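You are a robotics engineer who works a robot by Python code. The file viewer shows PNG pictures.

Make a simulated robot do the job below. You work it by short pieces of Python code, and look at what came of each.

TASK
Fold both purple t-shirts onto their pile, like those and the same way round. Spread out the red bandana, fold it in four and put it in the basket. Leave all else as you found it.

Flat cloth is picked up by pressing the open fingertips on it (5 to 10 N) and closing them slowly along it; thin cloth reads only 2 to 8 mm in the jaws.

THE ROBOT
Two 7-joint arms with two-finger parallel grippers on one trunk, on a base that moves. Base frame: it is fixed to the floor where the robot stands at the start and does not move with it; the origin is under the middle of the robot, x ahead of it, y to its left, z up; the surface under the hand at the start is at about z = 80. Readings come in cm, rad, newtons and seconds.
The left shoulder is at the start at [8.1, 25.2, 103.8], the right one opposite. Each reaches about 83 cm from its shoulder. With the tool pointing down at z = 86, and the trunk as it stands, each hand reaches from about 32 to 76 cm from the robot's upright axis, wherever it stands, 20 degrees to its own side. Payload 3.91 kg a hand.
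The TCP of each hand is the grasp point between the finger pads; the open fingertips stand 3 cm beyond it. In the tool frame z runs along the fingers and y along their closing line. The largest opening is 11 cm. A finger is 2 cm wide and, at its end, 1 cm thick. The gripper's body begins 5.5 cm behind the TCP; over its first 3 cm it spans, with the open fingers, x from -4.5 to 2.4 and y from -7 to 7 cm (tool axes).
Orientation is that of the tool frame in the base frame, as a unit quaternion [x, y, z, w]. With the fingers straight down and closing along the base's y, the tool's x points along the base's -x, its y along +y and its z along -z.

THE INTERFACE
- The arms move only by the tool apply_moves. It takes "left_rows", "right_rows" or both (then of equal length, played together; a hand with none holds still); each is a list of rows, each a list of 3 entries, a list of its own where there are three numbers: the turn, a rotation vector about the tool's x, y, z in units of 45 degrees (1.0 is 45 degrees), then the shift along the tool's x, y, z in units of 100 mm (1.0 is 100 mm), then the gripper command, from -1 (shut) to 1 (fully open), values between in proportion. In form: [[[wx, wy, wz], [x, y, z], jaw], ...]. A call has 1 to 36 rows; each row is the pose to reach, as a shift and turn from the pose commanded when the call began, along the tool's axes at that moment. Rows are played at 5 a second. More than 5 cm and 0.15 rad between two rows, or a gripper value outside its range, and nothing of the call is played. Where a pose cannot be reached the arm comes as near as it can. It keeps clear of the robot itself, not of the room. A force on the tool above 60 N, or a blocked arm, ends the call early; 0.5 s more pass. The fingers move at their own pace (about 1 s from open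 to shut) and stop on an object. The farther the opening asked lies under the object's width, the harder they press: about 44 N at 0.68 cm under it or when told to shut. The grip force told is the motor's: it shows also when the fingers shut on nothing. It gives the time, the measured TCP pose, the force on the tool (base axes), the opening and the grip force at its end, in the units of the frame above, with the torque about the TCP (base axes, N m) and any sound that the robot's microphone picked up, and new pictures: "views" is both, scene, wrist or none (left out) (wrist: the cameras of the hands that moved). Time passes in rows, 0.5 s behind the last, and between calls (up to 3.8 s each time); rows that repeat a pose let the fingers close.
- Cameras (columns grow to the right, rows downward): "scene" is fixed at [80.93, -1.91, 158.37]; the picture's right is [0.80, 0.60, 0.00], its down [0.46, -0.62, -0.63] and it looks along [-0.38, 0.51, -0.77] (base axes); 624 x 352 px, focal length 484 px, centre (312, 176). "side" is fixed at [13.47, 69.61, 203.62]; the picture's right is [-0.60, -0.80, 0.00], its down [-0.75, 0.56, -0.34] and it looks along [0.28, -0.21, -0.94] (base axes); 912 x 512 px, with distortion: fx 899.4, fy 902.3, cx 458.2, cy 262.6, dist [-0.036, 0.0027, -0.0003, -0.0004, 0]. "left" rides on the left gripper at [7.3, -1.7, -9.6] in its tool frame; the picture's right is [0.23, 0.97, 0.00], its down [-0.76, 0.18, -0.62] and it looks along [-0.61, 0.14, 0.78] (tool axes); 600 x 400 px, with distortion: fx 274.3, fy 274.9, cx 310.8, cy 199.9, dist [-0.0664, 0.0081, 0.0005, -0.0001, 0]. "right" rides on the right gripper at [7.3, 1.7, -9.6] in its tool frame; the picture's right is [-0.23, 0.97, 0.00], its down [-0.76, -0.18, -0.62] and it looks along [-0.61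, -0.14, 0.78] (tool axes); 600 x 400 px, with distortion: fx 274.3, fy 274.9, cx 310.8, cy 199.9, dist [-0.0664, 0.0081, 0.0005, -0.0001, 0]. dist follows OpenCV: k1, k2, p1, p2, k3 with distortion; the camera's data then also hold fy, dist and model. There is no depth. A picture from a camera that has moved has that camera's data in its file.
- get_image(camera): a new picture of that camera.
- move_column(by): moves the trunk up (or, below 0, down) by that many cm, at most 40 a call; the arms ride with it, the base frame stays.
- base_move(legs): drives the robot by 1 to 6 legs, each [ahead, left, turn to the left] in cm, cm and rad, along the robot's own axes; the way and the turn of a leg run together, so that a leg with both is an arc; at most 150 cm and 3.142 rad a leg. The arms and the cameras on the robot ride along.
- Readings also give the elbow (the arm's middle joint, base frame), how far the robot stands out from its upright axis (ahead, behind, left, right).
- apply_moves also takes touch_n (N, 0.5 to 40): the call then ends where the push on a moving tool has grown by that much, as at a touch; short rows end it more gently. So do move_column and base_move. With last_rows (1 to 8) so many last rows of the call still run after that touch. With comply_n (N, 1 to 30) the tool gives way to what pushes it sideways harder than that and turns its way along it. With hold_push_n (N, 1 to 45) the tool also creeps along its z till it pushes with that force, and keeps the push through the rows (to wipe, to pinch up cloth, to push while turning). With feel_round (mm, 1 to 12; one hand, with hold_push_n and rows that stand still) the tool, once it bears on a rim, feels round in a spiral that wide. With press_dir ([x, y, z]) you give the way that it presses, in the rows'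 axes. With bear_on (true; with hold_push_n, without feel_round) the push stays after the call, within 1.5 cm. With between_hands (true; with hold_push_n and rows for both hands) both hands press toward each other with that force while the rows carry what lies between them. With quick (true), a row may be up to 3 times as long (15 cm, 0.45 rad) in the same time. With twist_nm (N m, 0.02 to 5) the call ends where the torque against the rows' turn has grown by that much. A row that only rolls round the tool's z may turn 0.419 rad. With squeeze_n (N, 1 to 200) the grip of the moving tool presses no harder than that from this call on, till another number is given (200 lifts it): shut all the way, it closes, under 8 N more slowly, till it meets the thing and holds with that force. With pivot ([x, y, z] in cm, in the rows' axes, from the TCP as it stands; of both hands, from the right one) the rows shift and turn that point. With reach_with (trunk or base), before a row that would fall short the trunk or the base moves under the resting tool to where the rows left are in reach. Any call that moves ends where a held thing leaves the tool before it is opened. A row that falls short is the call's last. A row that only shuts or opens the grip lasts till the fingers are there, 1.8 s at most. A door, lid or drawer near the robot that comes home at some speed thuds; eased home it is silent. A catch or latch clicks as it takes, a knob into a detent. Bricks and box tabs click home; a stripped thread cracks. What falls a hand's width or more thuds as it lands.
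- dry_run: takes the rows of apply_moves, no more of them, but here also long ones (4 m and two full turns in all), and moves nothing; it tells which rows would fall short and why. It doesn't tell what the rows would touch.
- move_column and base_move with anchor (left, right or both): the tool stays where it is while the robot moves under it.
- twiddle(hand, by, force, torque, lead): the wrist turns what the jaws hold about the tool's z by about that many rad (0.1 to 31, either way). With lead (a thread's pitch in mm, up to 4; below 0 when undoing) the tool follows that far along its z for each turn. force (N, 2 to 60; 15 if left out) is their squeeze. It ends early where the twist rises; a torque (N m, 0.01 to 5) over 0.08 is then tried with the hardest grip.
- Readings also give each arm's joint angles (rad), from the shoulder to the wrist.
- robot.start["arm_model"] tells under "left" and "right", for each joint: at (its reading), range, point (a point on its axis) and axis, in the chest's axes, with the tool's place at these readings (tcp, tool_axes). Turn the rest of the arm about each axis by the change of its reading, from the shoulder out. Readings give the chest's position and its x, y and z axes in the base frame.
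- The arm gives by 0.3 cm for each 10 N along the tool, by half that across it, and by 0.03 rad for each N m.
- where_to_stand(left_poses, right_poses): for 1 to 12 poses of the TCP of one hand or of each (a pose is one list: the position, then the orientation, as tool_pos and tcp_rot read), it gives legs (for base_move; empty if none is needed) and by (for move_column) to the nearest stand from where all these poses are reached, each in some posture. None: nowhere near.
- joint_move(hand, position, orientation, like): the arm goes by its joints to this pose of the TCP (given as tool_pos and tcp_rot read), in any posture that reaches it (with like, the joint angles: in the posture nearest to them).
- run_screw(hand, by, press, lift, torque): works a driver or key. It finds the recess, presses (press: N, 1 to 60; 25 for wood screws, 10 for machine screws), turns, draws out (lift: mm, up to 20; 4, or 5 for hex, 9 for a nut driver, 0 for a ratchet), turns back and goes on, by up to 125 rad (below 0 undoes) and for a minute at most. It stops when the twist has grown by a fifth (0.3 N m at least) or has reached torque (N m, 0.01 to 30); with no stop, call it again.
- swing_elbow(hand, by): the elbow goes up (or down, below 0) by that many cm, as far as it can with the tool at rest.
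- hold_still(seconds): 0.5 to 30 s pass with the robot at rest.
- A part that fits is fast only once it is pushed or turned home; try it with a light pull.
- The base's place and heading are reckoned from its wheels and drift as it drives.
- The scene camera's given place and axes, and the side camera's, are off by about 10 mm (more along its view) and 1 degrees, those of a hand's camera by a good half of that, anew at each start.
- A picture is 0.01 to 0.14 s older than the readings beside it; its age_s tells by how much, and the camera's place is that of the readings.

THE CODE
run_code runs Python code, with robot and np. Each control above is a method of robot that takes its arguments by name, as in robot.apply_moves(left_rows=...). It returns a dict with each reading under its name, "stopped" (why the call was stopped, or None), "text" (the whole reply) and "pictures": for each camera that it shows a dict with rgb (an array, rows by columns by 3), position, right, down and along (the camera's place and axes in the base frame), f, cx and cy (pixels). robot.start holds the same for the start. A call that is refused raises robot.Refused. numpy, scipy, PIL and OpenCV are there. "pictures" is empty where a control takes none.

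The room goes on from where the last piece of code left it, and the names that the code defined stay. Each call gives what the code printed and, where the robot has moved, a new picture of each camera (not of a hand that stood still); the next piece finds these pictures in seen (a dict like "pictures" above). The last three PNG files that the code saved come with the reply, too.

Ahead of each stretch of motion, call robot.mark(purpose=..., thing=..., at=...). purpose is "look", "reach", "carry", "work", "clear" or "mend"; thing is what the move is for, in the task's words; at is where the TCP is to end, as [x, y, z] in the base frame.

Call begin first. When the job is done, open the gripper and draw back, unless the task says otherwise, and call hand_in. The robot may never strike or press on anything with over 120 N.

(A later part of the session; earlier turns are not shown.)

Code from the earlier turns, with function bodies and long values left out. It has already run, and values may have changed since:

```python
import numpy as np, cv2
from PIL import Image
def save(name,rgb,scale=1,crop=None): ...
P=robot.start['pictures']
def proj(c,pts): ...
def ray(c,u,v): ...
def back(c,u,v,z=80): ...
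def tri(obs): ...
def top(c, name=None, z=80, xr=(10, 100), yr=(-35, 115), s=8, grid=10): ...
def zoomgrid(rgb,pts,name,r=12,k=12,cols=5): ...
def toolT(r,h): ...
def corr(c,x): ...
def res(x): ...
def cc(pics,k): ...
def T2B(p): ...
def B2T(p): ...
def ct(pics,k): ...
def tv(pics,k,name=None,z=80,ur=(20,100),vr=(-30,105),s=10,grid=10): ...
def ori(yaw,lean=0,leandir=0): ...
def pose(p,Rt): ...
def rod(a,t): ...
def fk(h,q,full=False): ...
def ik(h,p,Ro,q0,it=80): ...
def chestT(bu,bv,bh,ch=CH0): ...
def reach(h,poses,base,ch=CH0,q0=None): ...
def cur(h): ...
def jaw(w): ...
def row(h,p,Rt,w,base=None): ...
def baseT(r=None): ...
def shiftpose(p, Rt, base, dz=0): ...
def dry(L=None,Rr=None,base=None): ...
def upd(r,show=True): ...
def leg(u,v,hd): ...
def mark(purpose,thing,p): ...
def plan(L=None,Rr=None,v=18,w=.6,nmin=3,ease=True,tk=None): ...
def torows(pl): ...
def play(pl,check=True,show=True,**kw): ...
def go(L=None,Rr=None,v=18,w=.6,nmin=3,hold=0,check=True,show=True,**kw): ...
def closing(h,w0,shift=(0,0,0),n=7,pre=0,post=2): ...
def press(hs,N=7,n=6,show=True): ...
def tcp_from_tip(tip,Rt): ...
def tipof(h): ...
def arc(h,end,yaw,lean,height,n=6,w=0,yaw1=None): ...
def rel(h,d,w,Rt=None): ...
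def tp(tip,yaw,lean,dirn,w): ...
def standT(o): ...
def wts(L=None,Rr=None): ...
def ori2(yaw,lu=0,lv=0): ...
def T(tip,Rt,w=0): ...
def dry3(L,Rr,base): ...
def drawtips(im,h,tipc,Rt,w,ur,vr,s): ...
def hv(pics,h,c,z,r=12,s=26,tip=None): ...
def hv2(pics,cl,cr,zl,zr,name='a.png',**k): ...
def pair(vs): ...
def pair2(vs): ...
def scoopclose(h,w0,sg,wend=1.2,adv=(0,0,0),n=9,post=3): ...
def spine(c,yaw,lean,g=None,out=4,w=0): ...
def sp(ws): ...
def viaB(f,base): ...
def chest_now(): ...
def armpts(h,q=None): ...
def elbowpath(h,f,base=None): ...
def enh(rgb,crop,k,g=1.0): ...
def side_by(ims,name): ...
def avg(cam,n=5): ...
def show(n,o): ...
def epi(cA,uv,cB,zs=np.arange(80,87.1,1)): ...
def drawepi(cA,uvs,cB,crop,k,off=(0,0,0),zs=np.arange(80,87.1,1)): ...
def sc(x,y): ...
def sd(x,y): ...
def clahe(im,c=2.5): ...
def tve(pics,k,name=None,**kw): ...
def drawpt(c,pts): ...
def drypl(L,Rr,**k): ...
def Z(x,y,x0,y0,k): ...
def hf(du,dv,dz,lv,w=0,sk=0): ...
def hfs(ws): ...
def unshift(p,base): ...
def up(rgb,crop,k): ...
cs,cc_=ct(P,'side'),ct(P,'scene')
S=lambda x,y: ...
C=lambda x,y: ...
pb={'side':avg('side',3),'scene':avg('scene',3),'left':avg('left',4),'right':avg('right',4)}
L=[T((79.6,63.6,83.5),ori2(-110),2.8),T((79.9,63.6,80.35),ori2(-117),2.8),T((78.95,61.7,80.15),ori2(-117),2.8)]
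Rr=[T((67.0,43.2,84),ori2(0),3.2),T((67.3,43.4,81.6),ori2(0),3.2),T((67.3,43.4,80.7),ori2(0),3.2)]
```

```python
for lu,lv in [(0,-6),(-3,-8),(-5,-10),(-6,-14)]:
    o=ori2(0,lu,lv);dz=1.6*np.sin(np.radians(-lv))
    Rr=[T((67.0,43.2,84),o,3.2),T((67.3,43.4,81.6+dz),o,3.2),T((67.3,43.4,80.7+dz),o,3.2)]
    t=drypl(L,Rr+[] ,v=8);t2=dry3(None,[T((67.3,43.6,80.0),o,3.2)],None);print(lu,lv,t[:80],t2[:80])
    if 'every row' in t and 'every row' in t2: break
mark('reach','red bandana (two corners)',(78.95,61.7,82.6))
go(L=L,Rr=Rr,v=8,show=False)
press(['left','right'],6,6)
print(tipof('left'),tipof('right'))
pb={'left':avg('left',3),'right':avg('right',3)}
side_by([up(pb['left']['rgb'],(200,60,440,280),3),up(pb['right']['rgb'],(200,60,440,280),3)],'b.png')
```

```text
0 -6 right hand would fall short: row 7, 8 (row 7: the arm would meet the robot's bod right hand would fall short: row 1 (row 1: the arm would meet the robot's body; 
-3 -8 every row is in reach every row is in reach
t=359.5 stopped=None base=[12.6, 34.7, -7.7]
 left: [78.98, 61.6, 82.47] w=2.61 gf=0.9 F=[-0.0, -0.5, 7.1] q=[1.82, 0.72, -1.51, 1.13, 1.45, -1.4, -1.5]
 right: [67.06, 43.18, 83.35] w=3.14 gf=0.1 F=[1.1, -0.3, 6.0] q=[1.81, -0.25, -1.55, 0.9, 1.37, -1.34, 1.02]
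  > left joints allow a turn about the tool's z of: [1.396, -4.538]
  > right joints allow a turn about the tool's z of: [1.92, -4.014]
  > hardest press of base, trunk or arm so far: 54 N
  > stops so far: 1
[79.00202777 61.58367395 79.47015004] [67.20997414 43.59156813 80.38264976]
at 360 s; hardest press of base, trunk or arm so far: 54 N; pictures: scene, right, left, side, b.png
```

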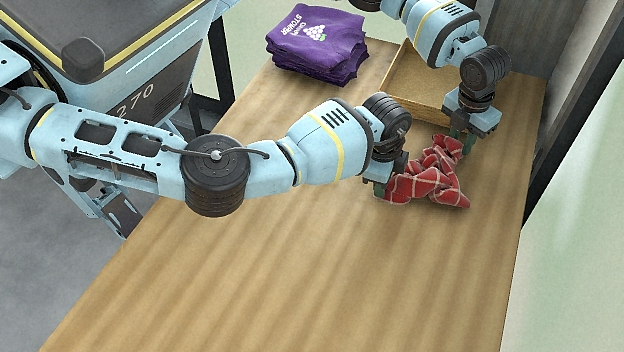

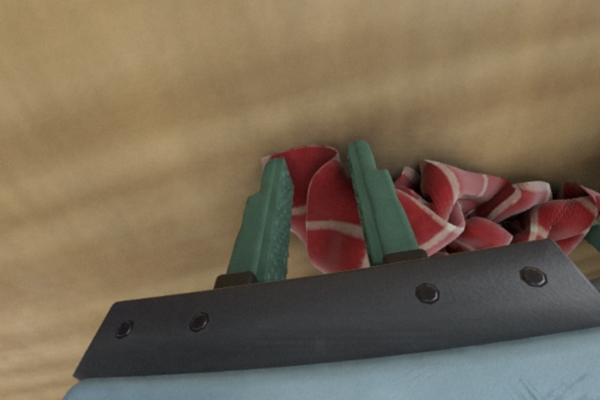

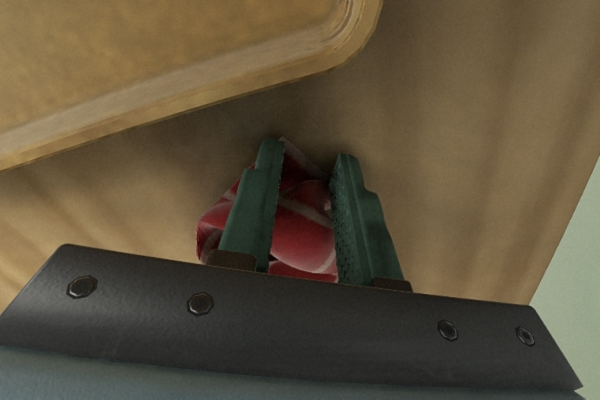

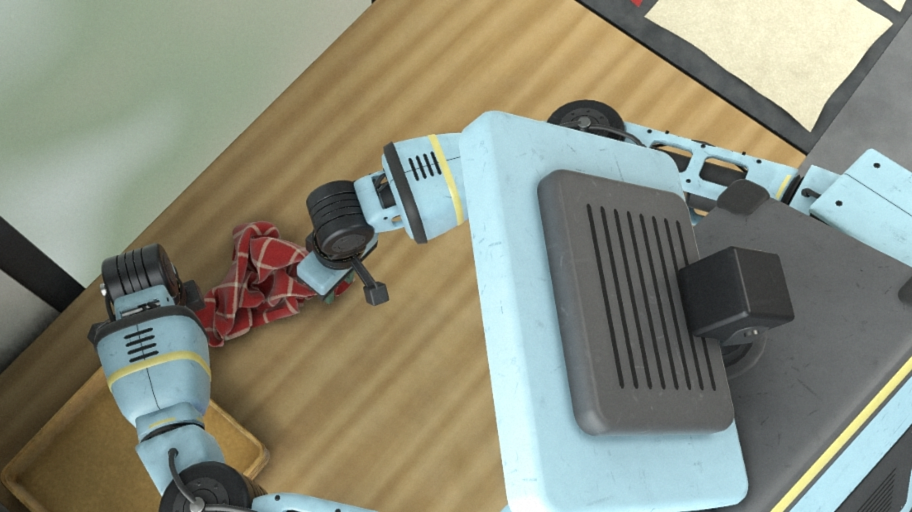

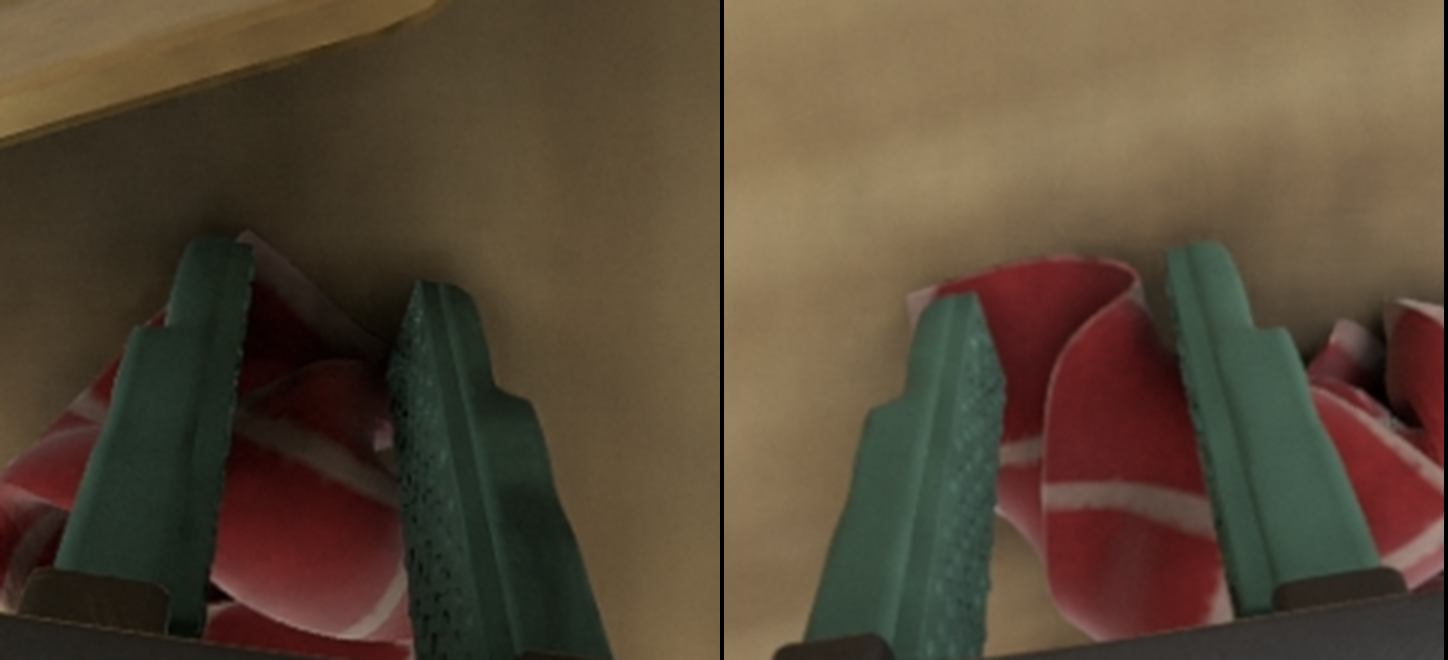

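```python
p,Rt=cur('left');y=Rt.apply([0,1,0]);x=Rt.apply([1,0,0]);print(x.round(2),y.round(2))
r=play({'left':closing('left',2.8,-0.5*y*np.sign(y[0])-0.3*x,n=7,post=3),'right':closing('right',3.2,(0,-1.0,0),n=7,post=3)},check=False,hold_push_n=6)
pb={'left':avg('left',3),'right':avg('right',3)}
side_by([enh(pb['left']['rgb'],(200,60,440,280),3),up(pb['right']['rgb'],(200,60,440,280),3)],'b.png')
```

```text
[ 0.46  0.89 -0.  ] [ 0.89 -0.46  0.01]
t=361.8 stopped=None base=[12.5, 34.7, -7.6]
 left: [78.4, 61.58, 82.48] w=0.17 gf=23.3 F=[-0.4, -0.0, 7.5] q=[1.81, 0.74, -1.51, 1.16, 1.44, -1.4, -1.48]
 right: [67.02, 42.37, 83.16] w=0.2 gf=16.0 F=[-0.4, 1.1, 4.6] q=[1.8, -0.22, -1.55, 0.94, 1.36, -1.34, 1.03]
  > left joints allow a turn about the tool's z of: [1.396, -4.538]
  > right joints allow a turn about the tool's z of: [1.92, -4.014]
  > hardest press of base, trunk or arm so far: 54 N
  > stops so far: 1
at 362 s; hardest press of base, trunk or arm so far: 54 N; pictures: scene, right, left, side, b.png
```

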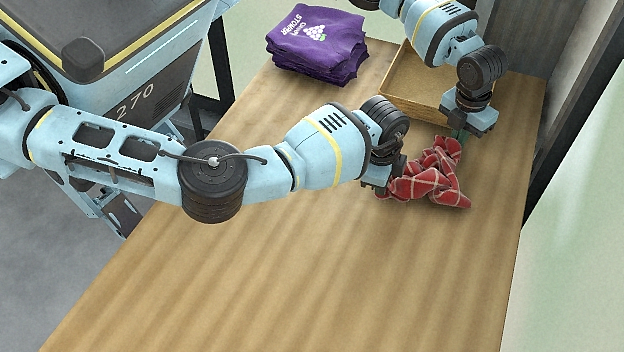

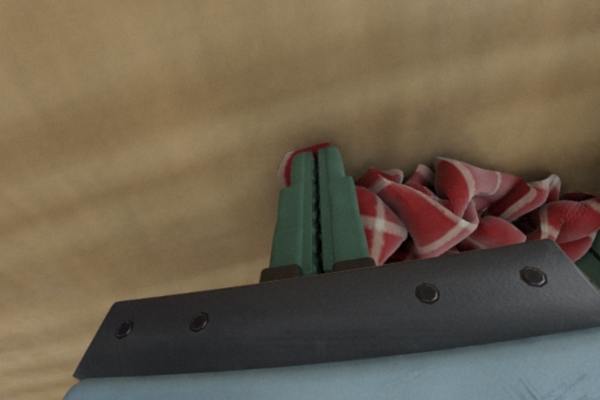

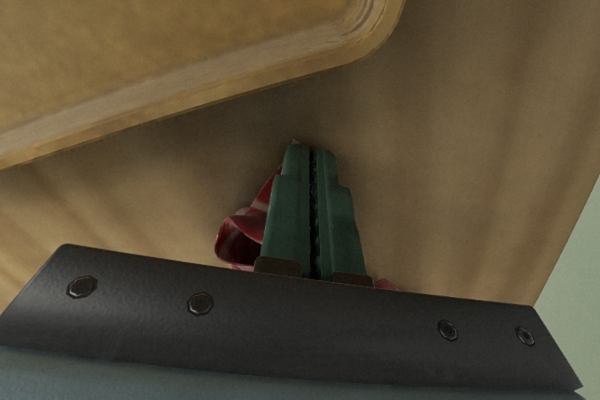

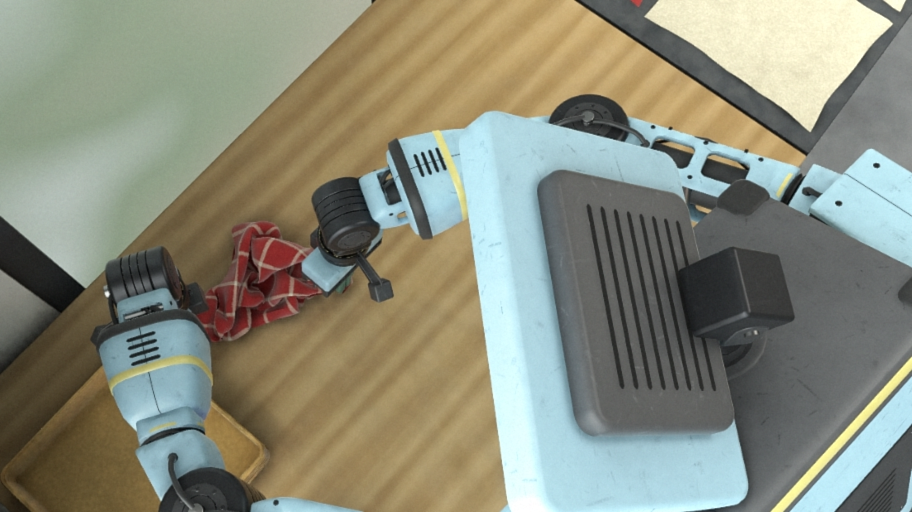

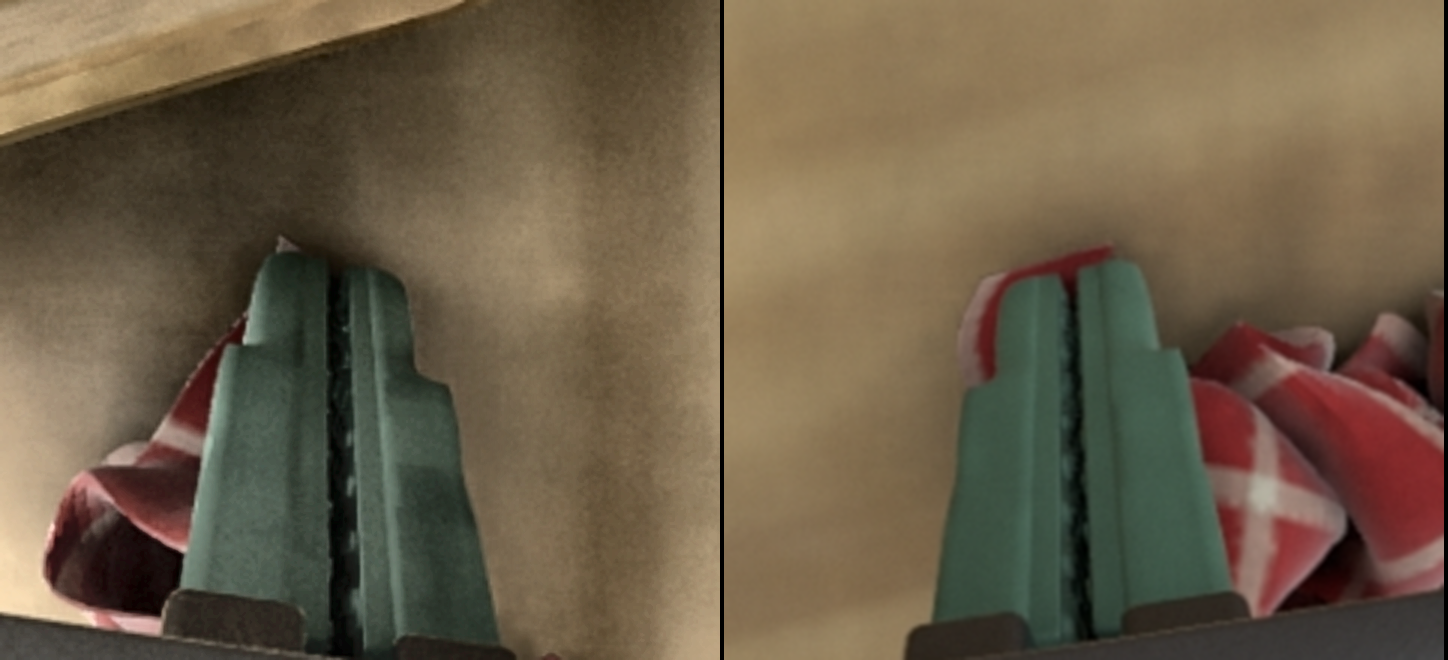

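```python
mark('work','red bandana (spread)',(76,60,90.5))
go(L=[T((78.2,61.4,80.6),ori2(-117)),T((77.3,60.8,86),ori2(-117))],Rr=[T((67.1,42.6,81.3),ori2(0,-3,-8)),T((66.3,41.3,86.5),ori2(0,-3,-8))],v=8,hold=1)
pb={'left':avg('left',2),'right':avg('right',2)}
side_by([enh(pb['left']['rgb'],(200,60,440,280),3),up(pb['right']['rgb'],(200,60,440,280),3)],'b.png')
```

```text
t=363.6 stopped=None base=[12.6, 34.7, -7.7]
 left: [77.36, 60.82, 88.61] w=0.17 gf=23.3 F=[0.2, -0.6, -0.3] q=[1.89, 0.78, -1.47, 1.28, 1.47, -1.54, -1.4]
 right: [66.23, 40.76, 89.21] w=0.2 gf=16.0 F=[-0.1, -0.3, -0.3] q=[1.88, -0.13, -1.48, 1.12, 1.4, -1.46, 1.1]
  > left joints allow a turn about the tool's z of: [1.571, -4.363]
  > right joints allow a turn about the tool's z of: [1.92, -4.014]
  > hardest press of base, trunk or arm so far: 54 N
  > stops so far: 1
at 364 s; hardest press of base, trunk or arm so far: 54 N; pictures: scene, right, left, side, b.png
```

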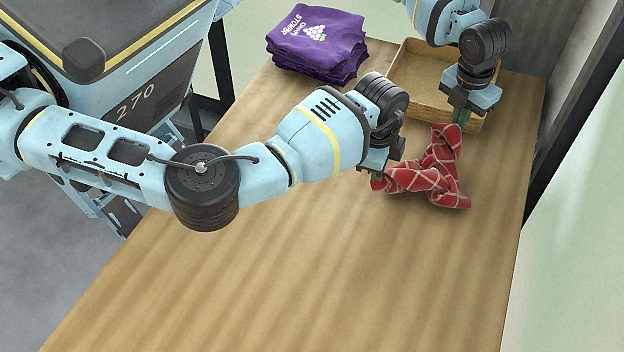

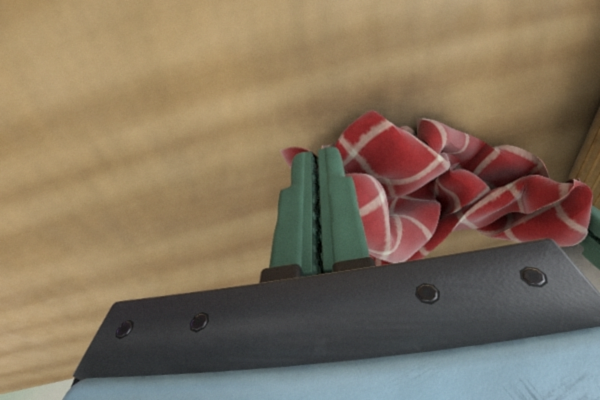

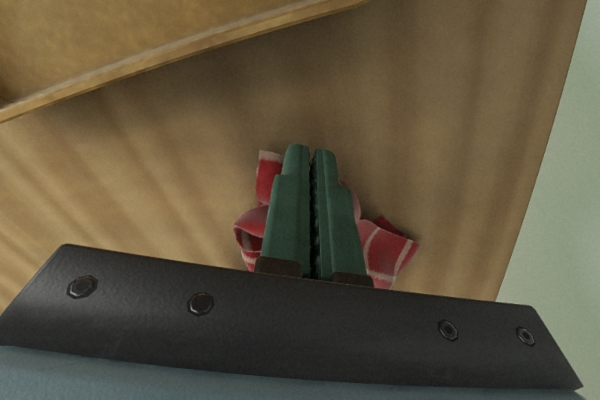

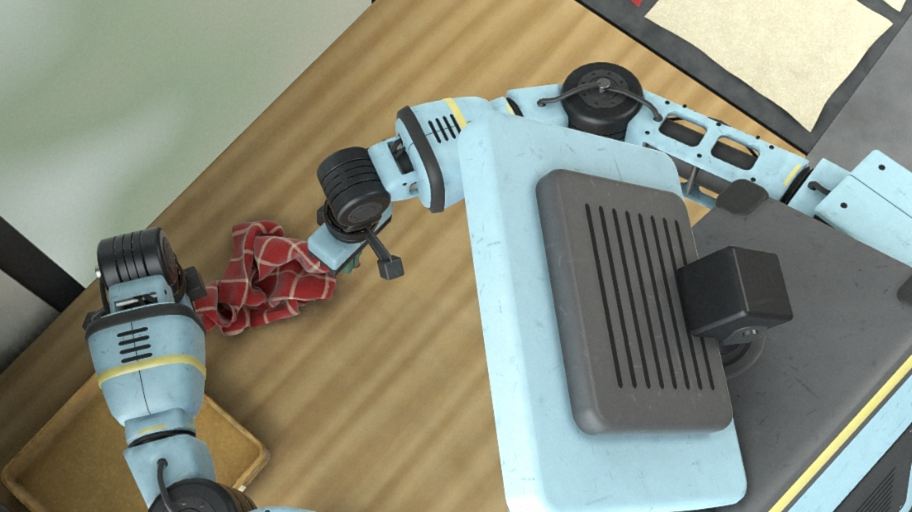

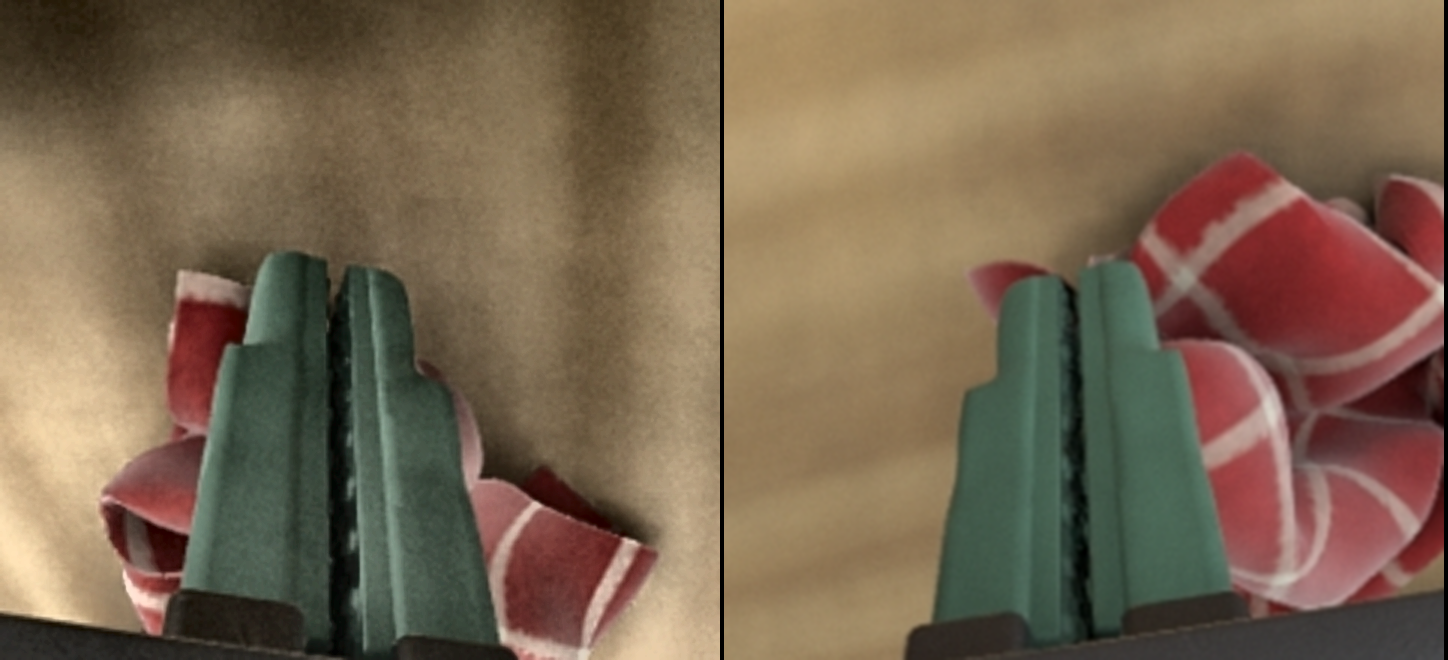

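```python
L=[T((73,57,97),ori2(-122)),T((67,51,109),ori2(-130)),T((62,46,118),ori2(-135))]
Rr=[T((63,34,97),ori2(0,-2,-5)),T((59,24,109),ori2(0,0,-3)),T((56,14,118),ori2(0))]
print(drypl(L,Rr))
mark('work','red bandana (spread)',(62,46,121))
go(L=L,Rr=Rr,v=16,hold=3)
pb={'scene':avg('scene',3),'side':avg('side',2)}
Image.fromarray(up(pb['scene']['rgb'],(150,0,500,330),3)).save('a.png')
```

```text
every row is in reach
t=367.3 stopped=None base=[12.6, 34.7, -7.7]
 left: [61.98, 46.04, 121.07] w=0.17 gf=23.1 F=[0.0, -0.8, -0.1] q=[2.61, 0.59, -1.52, 1.57, 2.06, -1.92, -1.15]
 right: [55.94, 13.97, 120.92] w=0.2 gf=15.8 F=[0.2, 0.3, -0.6] q=[2.59, 0.56, -1.48, 1.62, 2.07, -1.9, 1.03]
  > left joints allow a turn about the tool's z of: [1.92, -4.189]
  > right joints allow a turn about the tool's z of: [2.094, -4.014]
  > hardest press of base, trunk or arm so far: 54 N
  > stops so far: 1
at 368 s; hardest press of base, trunk or arm so far: 54 N; pictures: scene, right, left, side, a.png
```

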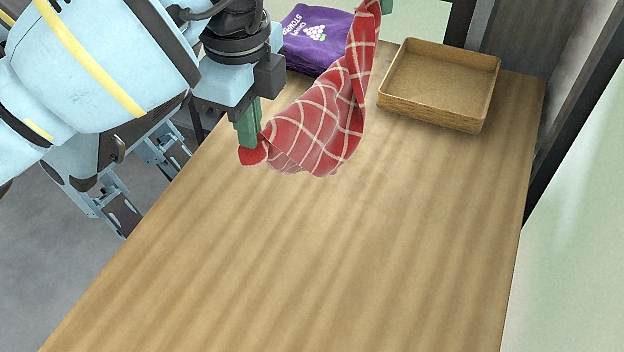

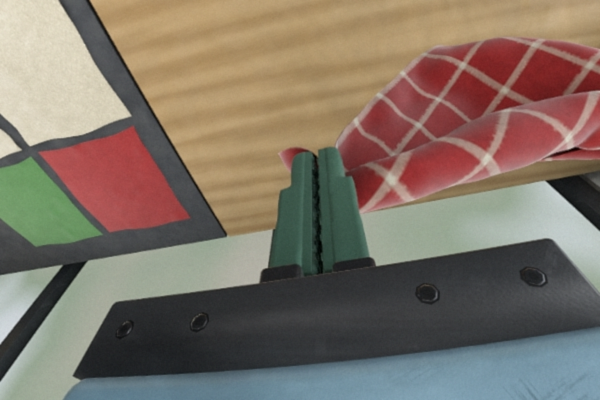

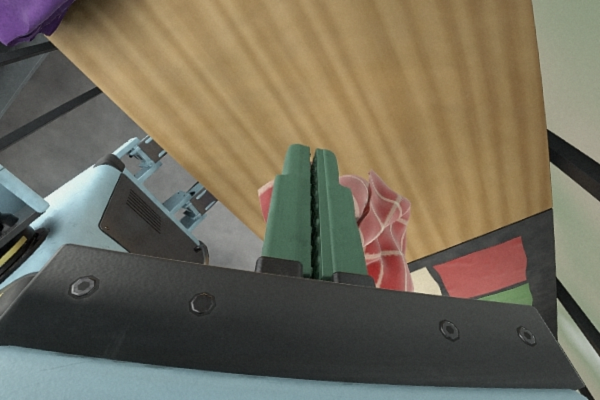

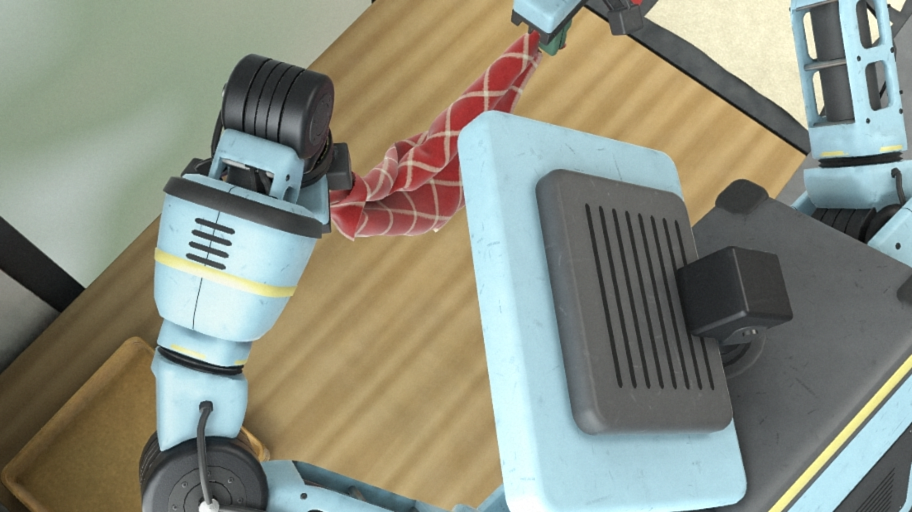

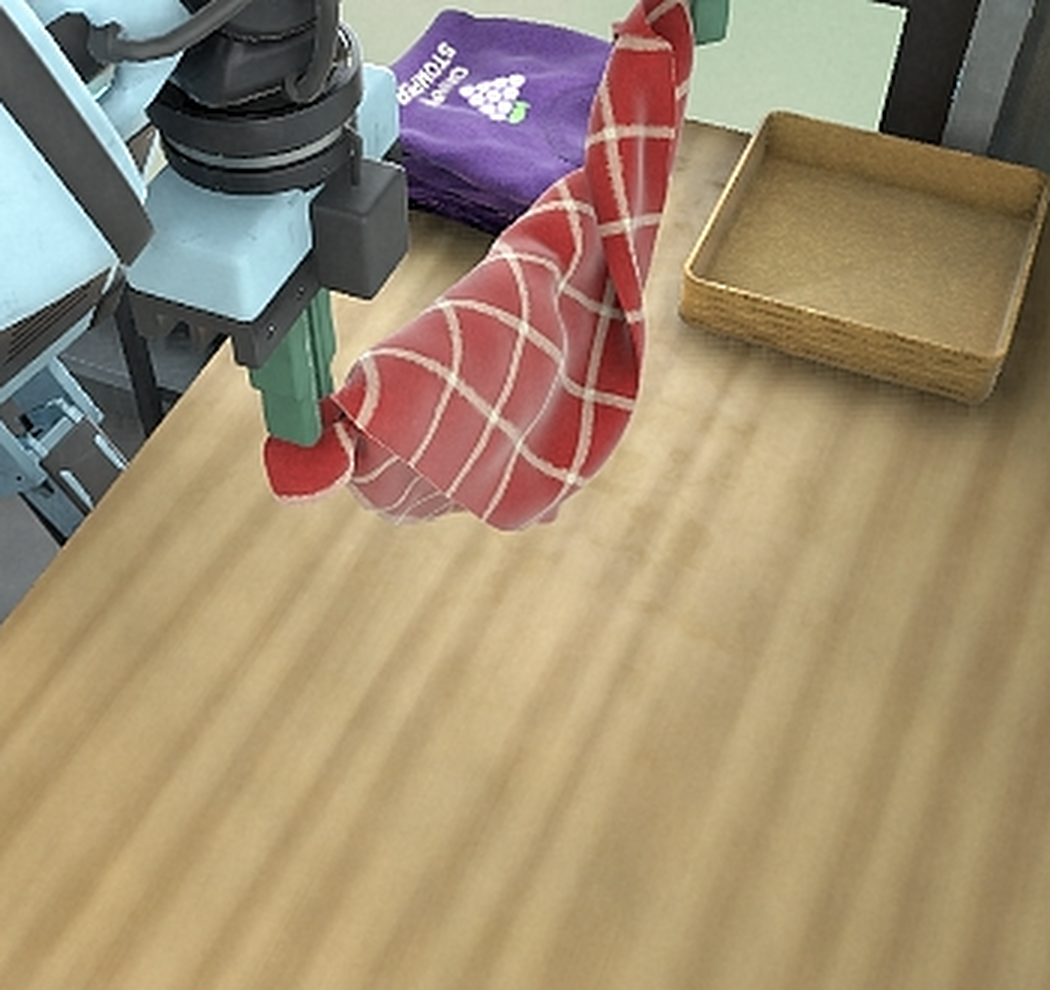

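```python
go(L=[T((62.3,47.5,116),ori2(-135))],Rr=[T((54.8,7,116),ori2(0))],v=10,hold=3)
pb={'scene':avg('scene',3),'side':avg('side',2),'right':avg('right',2),'left':avg('left',2)}
Image.fromarray(up(pb['scene']['rgb'],(130,0,480,330),3)).save('a.png')
```

```text
t=370.0 stopped=None base=[12.6, 34.7, -7.7]
 left: [62.26, 47.45, 118.96] w=0.17 gf=23.4 F=[-0.3, -1.2, 0.2] q=[2.57, 0.65, -1.53, 1.64, 2.02, -1.89, -1.16]
 right: [54.74, 7.07, 119.02] w=0.2 gf=16.4 F=[-0.1, 0.8, -0.4] q=[2.56, 0.74, -1.47, 1.72, 2.02, -1.94, 0.95]
  > left joints allow a turn about the tool's z of: [1.92, -4.363]
  > right joints allow a turn about the tool's z of: [2.094, -3.84]
  > hardest press of base, trunk or arm so far: 54 N
  > stops so far: 1
at 371 s; hardest press of base, trunk or arm so far: 54 N; pictures: scene, right, left, side, a.png
```

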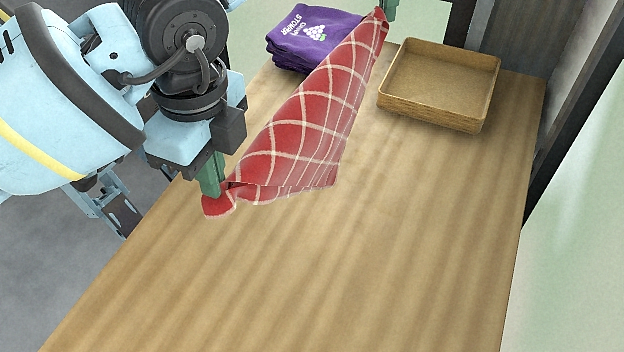

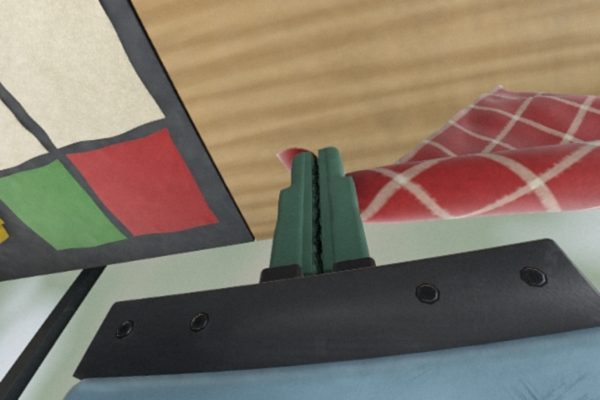

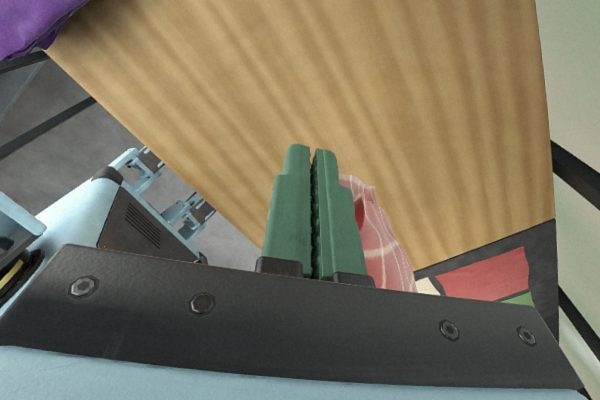

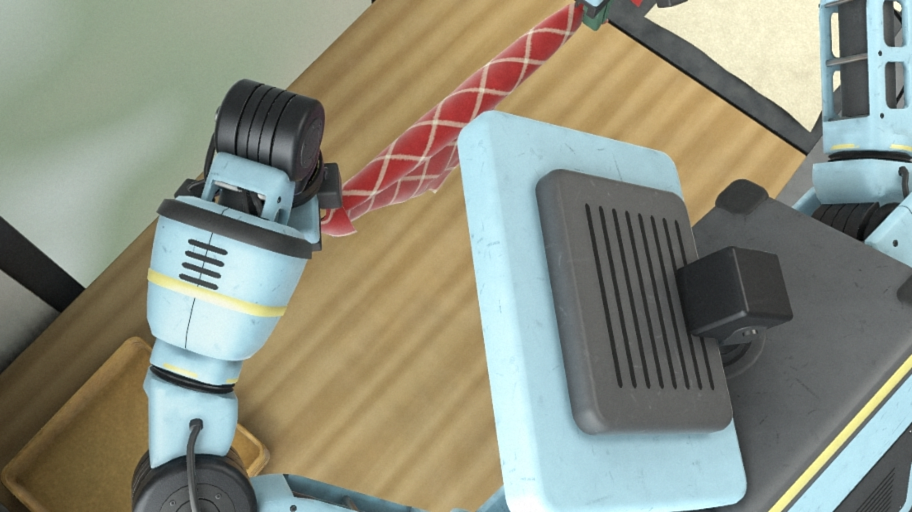

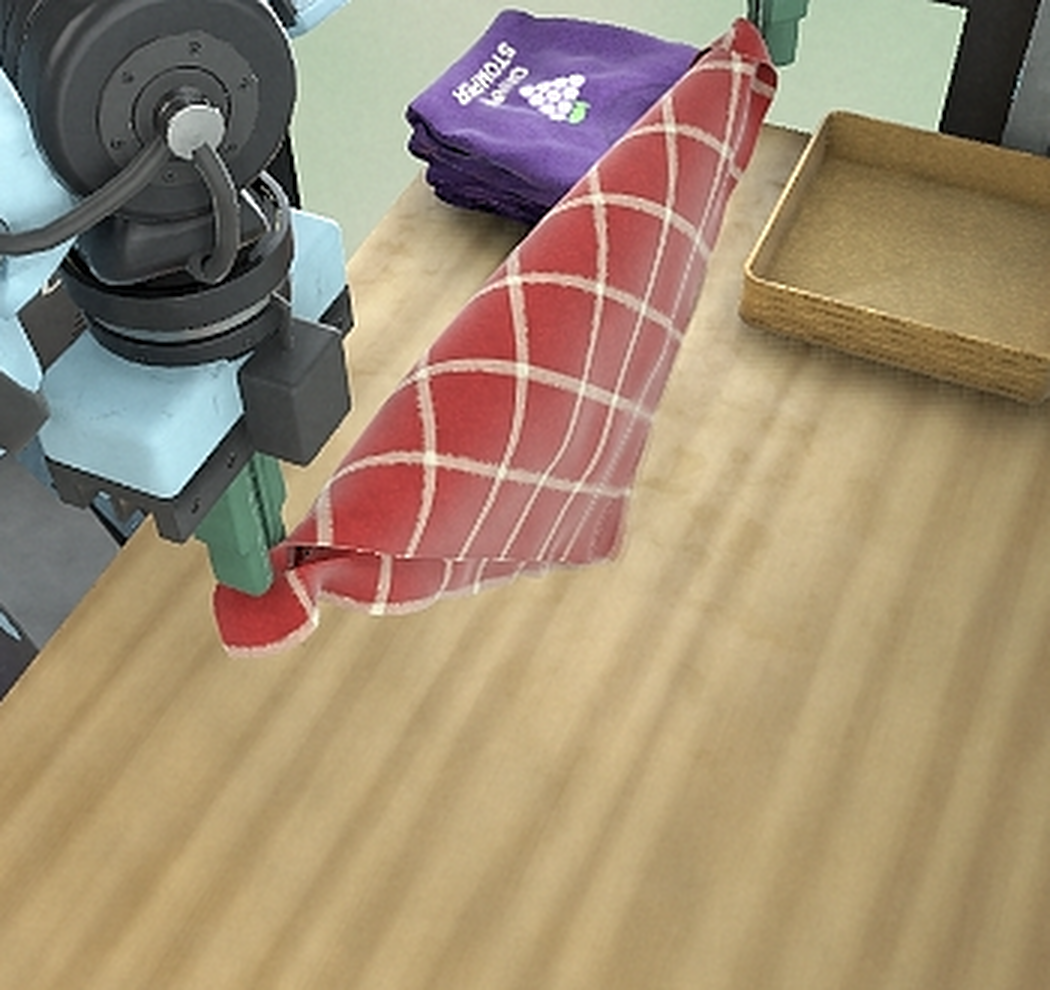

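```python
D=41.0;ang=-25;e=np.array([np.cos(np.radians(ang)),np.sin(np.radians(ang)),0]);f_=np.array([-e[1],e[0],0]);C0=np.array([55.5,28,80.])
def dg(s,h,lean,w=0,D=D,da=0):
    a=ang+da;f=np.array([-np.sin(np.radians(a)),np.cos(np.radians(a)),0]);c=C0+s*e+[0,0,h]
    return tp(c+f*D/2+[0,0,-.3],-150+da,lean,a+180,w),tp(c-f*D/2+[0,0,.1],-15+da,lean,a+180,w)
def dgs(ws):
    a=[dg(*w) for w in ws];return [x[0] for x in a],[x[1] for x in a]
L,Rr=dgs([(15,31,10,0,D,6),(24,27,20),(22,22.3,20),(15,15,17),(8,8,14),(2.5,3,11),(0,1.3,10)])
print(drypl(L,Rr,v=13));print(L[-1][0],Rr[-1][0])
```

```text
every row is in reach
[63.69153828 46.79947031 83.95442326] [46.36418955  9.64085104 84.35442326]
at 371 s; hardest press of base, trunk or arm so far: 54 N; pictures: scene, side
```

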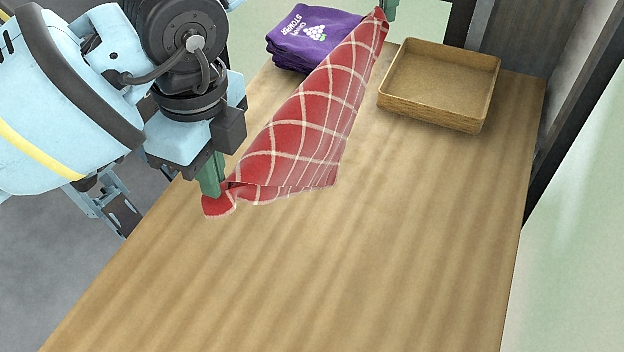

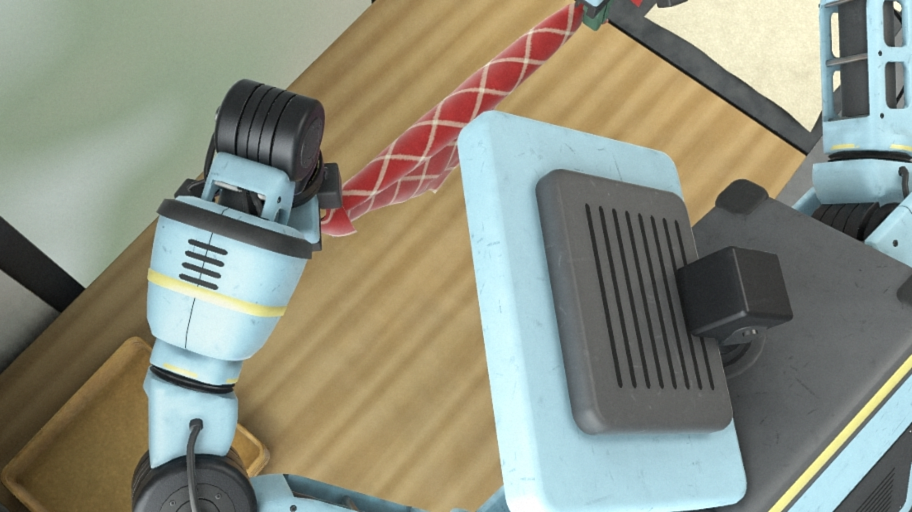

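```python
mark('work','red bandana (spread)',(63.7,46.8,84))
go(L=L,Rr=Rr,v=13,hold=1)
pb={'scene':avg('scene',4),'side':avg('side',3),'right':avg('right',2),'left':avg('left',2)}
tv(pb,'scene','a.png',z=80.2,ur=(30,90),vr=(-5,60),s=13,grid=5)
tv(pb,'side','b.png',z=80.2,ur=(30,90),vr=(-5,60),s=13,grid=5);None
```

```text
t=376.0 stopped=None base=[12.6, 34.7, -7.7]
 left: [63.69, 46.86, 83.98] w=0.17 gf=23.4 F=[0.1, -1.3, 0.0] q=[2.02, 0.77, -1.85, 1.96, 1.28, -1.19, -1.21]
 right: [46.39, 9.61, 84.4] w=0.2 gf=15.4 F=[0.3, 0.3, -0.2] q=[1.98, 0.9, -1.88, 2.39, 1.1, -1.4, 1.69]
  > left joints allow a turn about the tool's z of: [1.745, -4.363]
  > right joints allow a turn about the tool's z of: [1.396, -4.887]
  > hardest press of base, trunk or arm so far: 54 N
  > stops so far: 1
at 376 s; hardest press of base, trunk or arm so far: 54 N; pictures: scene, right, left, side, a.png, b.png
```

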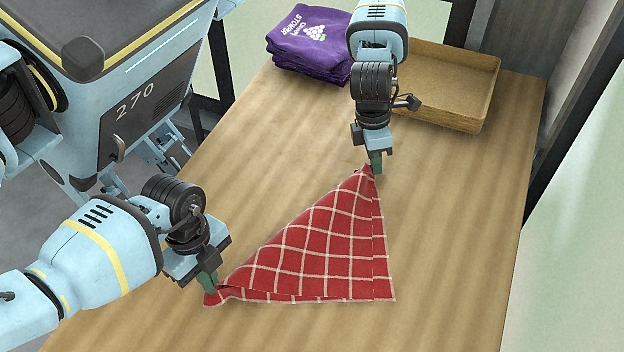

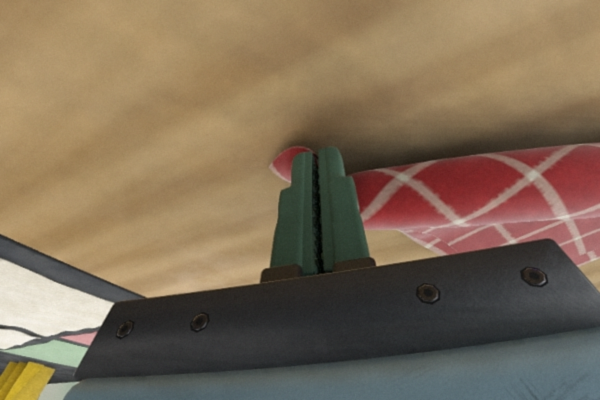

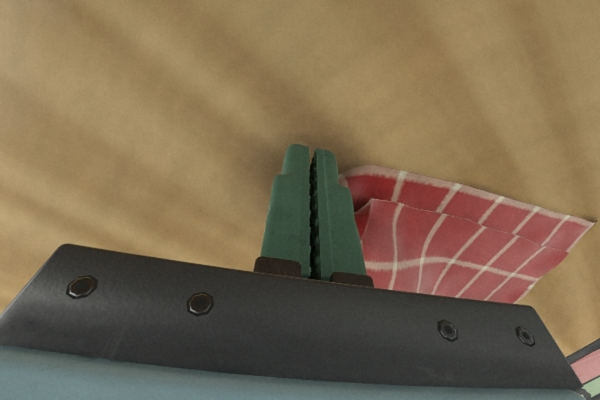

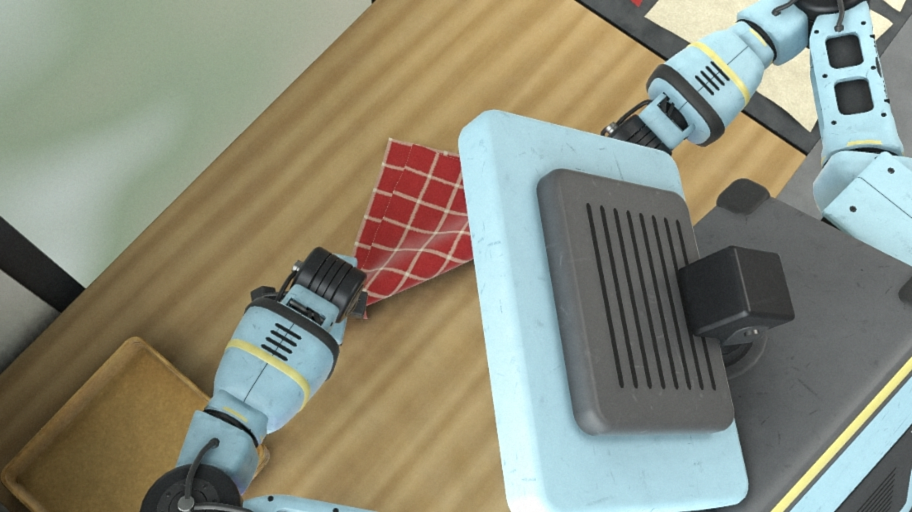

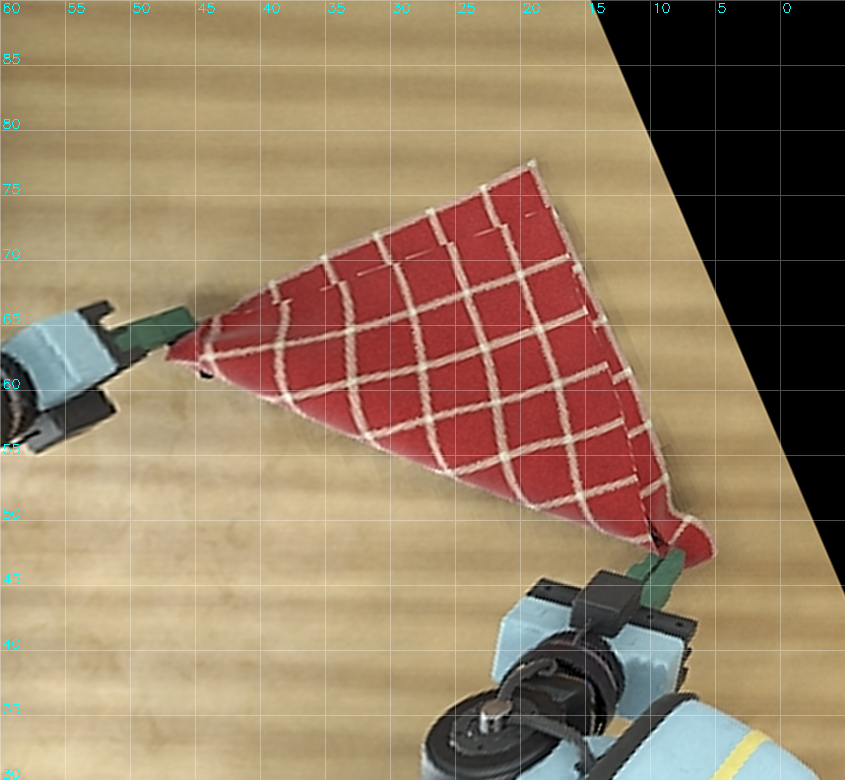

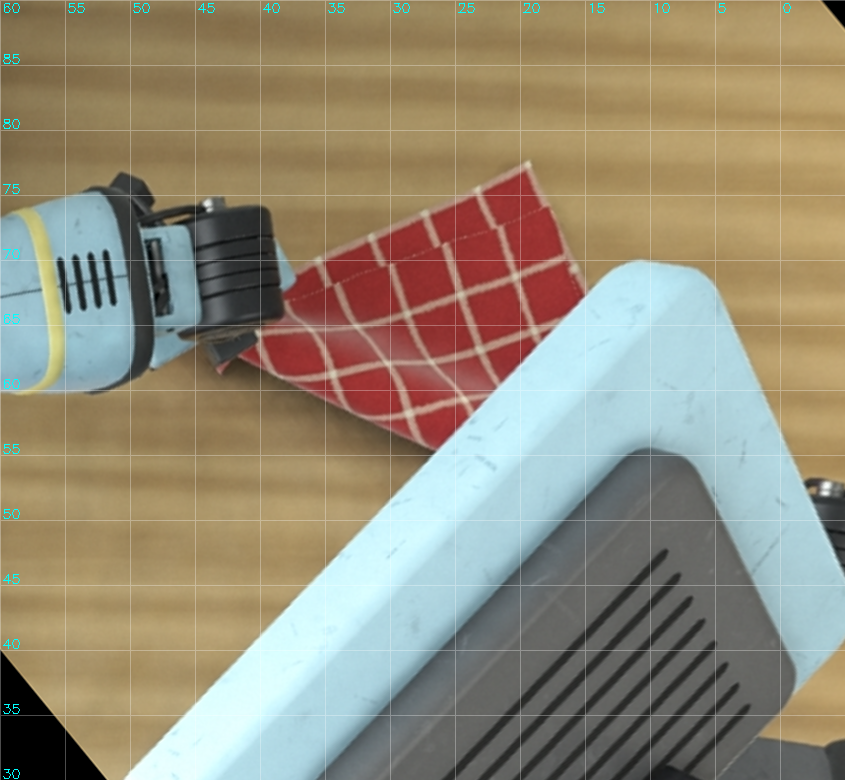

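```python
mark('reach','red bandana (adjacent corner)',(74.7,22.1,86.5))
t0=tipof('right');Rt=cur('right')[1]
Rr=[T(t0,Rt,2.4),T(t0+[0.3,0,3.5],Rt,2.8),T((60,14,88.5),ori2(5),3),T((74.5,22.0,83.5),ori2(25),3)]
print(drypl(None,Rr))
pl=plan(None,Rr,tk=[0,.5,1.0,2.0,3.1])
r=play(pl)
pb={'scene':avg('scene',3),'right':avg('right',3)}
Image.fromarray(hv(pb,'right',(74,22),80.2,r=8,s=44)).save('a.png')
```

```text
every row is in reach
t=380.1 stopped=None base=[12.5, 34.7, -7.7]
 left: [63.74, 46.86, 84.03] w=0.17 gf=23.7 F=[0.2, -0.5, 0.3] q=[2.02, 0.77, -1.85, 1.96, 1.28, -1.2, -1.22]
 right: [74.51, 22.01, 86.46] w=3.07 gf=0.1 F=[0.1, 0.1, -0.1] q=[1.99, 0.07, -1.71, 0.88, 1.62, -1.42, 0.24]
  > right joints allow a turn about the tool's z of: [2.793, -3.142]
  > hardest press of base, trunk or arm so far: 54 N
  > stops so far: 1
at 380 s; hardest press of base, trunk or arm so far: 54 N; pictures: scene, right, side, a.png
```

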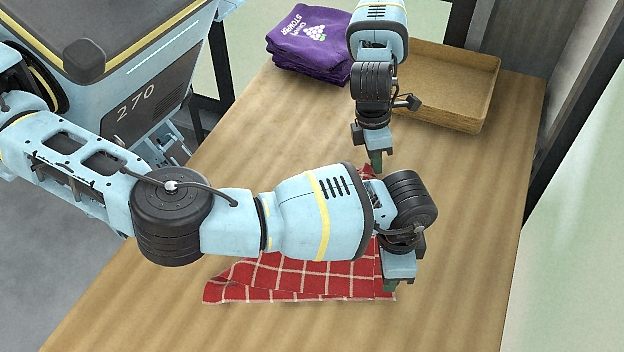

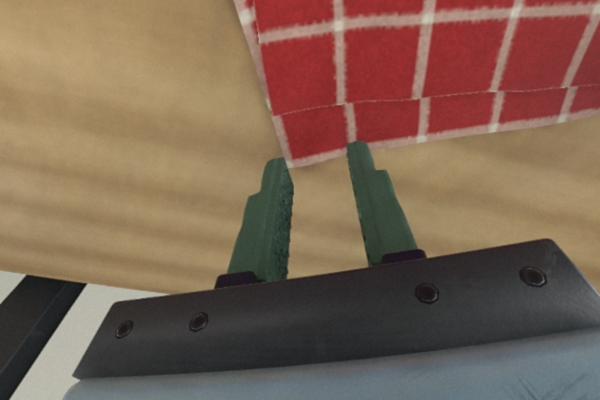

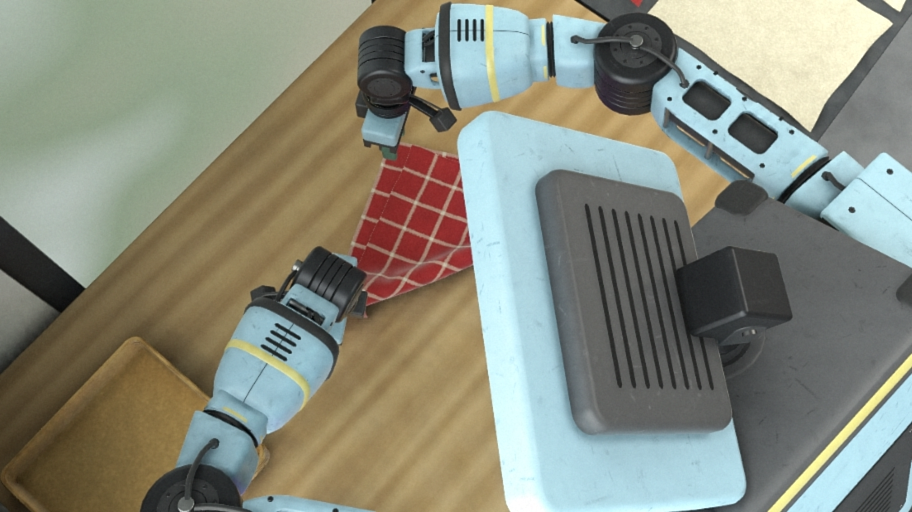

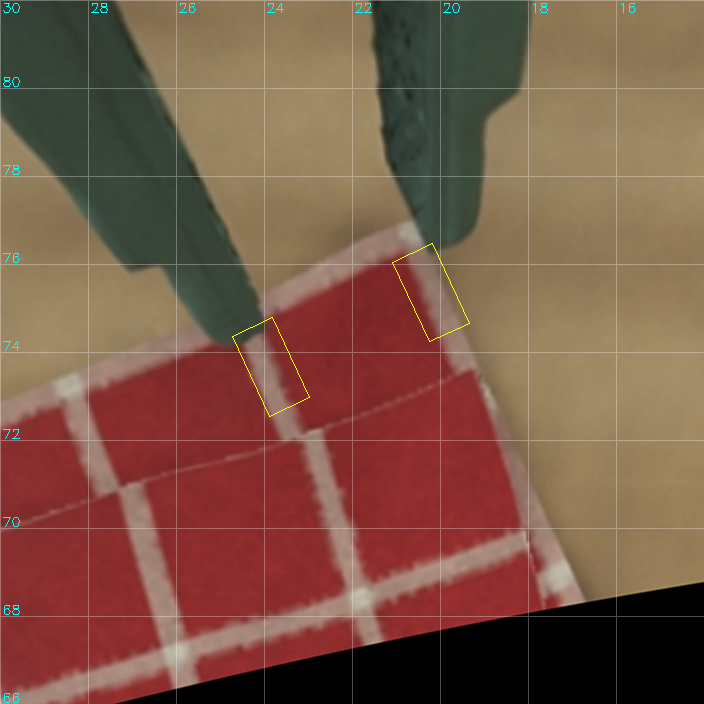

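```python
mark('reach','red bandana (adjacent corner)',(74.6,22.3,83.1))
go(Rr=[T((74.62,22.25,80.65),ori2(25),3)],v=8,show=False)
press(['right'],7,5,show=False);print(tipof('right'))
r=play({'right':closing('right',3.0,(-0.15,0.35,0),n=7,post=3)},check=False,hold_push_n=7)
Image.fromarray(up(robot.get_image(camera='right')['pictures']['right']['rgb'],(200,40,440,260),3)).save('a.png')
```

```text
[74.65564045 22.15156023 80.040048  ]
t=385.9 stopped=None base=[12.6, 34.7, -7.7]
 left: [63.71, 46.85, 84.03] w=0.17 gf=23.3 F=[0.3, -1.1, 0.0] q=[2.02, 0.77, -1.85, 1.96, 1.28, -1.2, -1.22]
 right: [74.53, 22.54, 83.06] w=0.0 gf=34.1 F=[0.3, 0.2, 7.2] q=[1.92, 0.04, -1.72, 0.84, 1.57, -1.37, 0.23]
  > right joints allow a turn about the tool's z of: [2.793, -3.142]
  > hardest press of base, trunk or arm so far: 54 N
  > stops so far: 1
at 386 s; hardest press of base, trunk or arm so far: 54 N; pictures: scene, right, side, a.png
```

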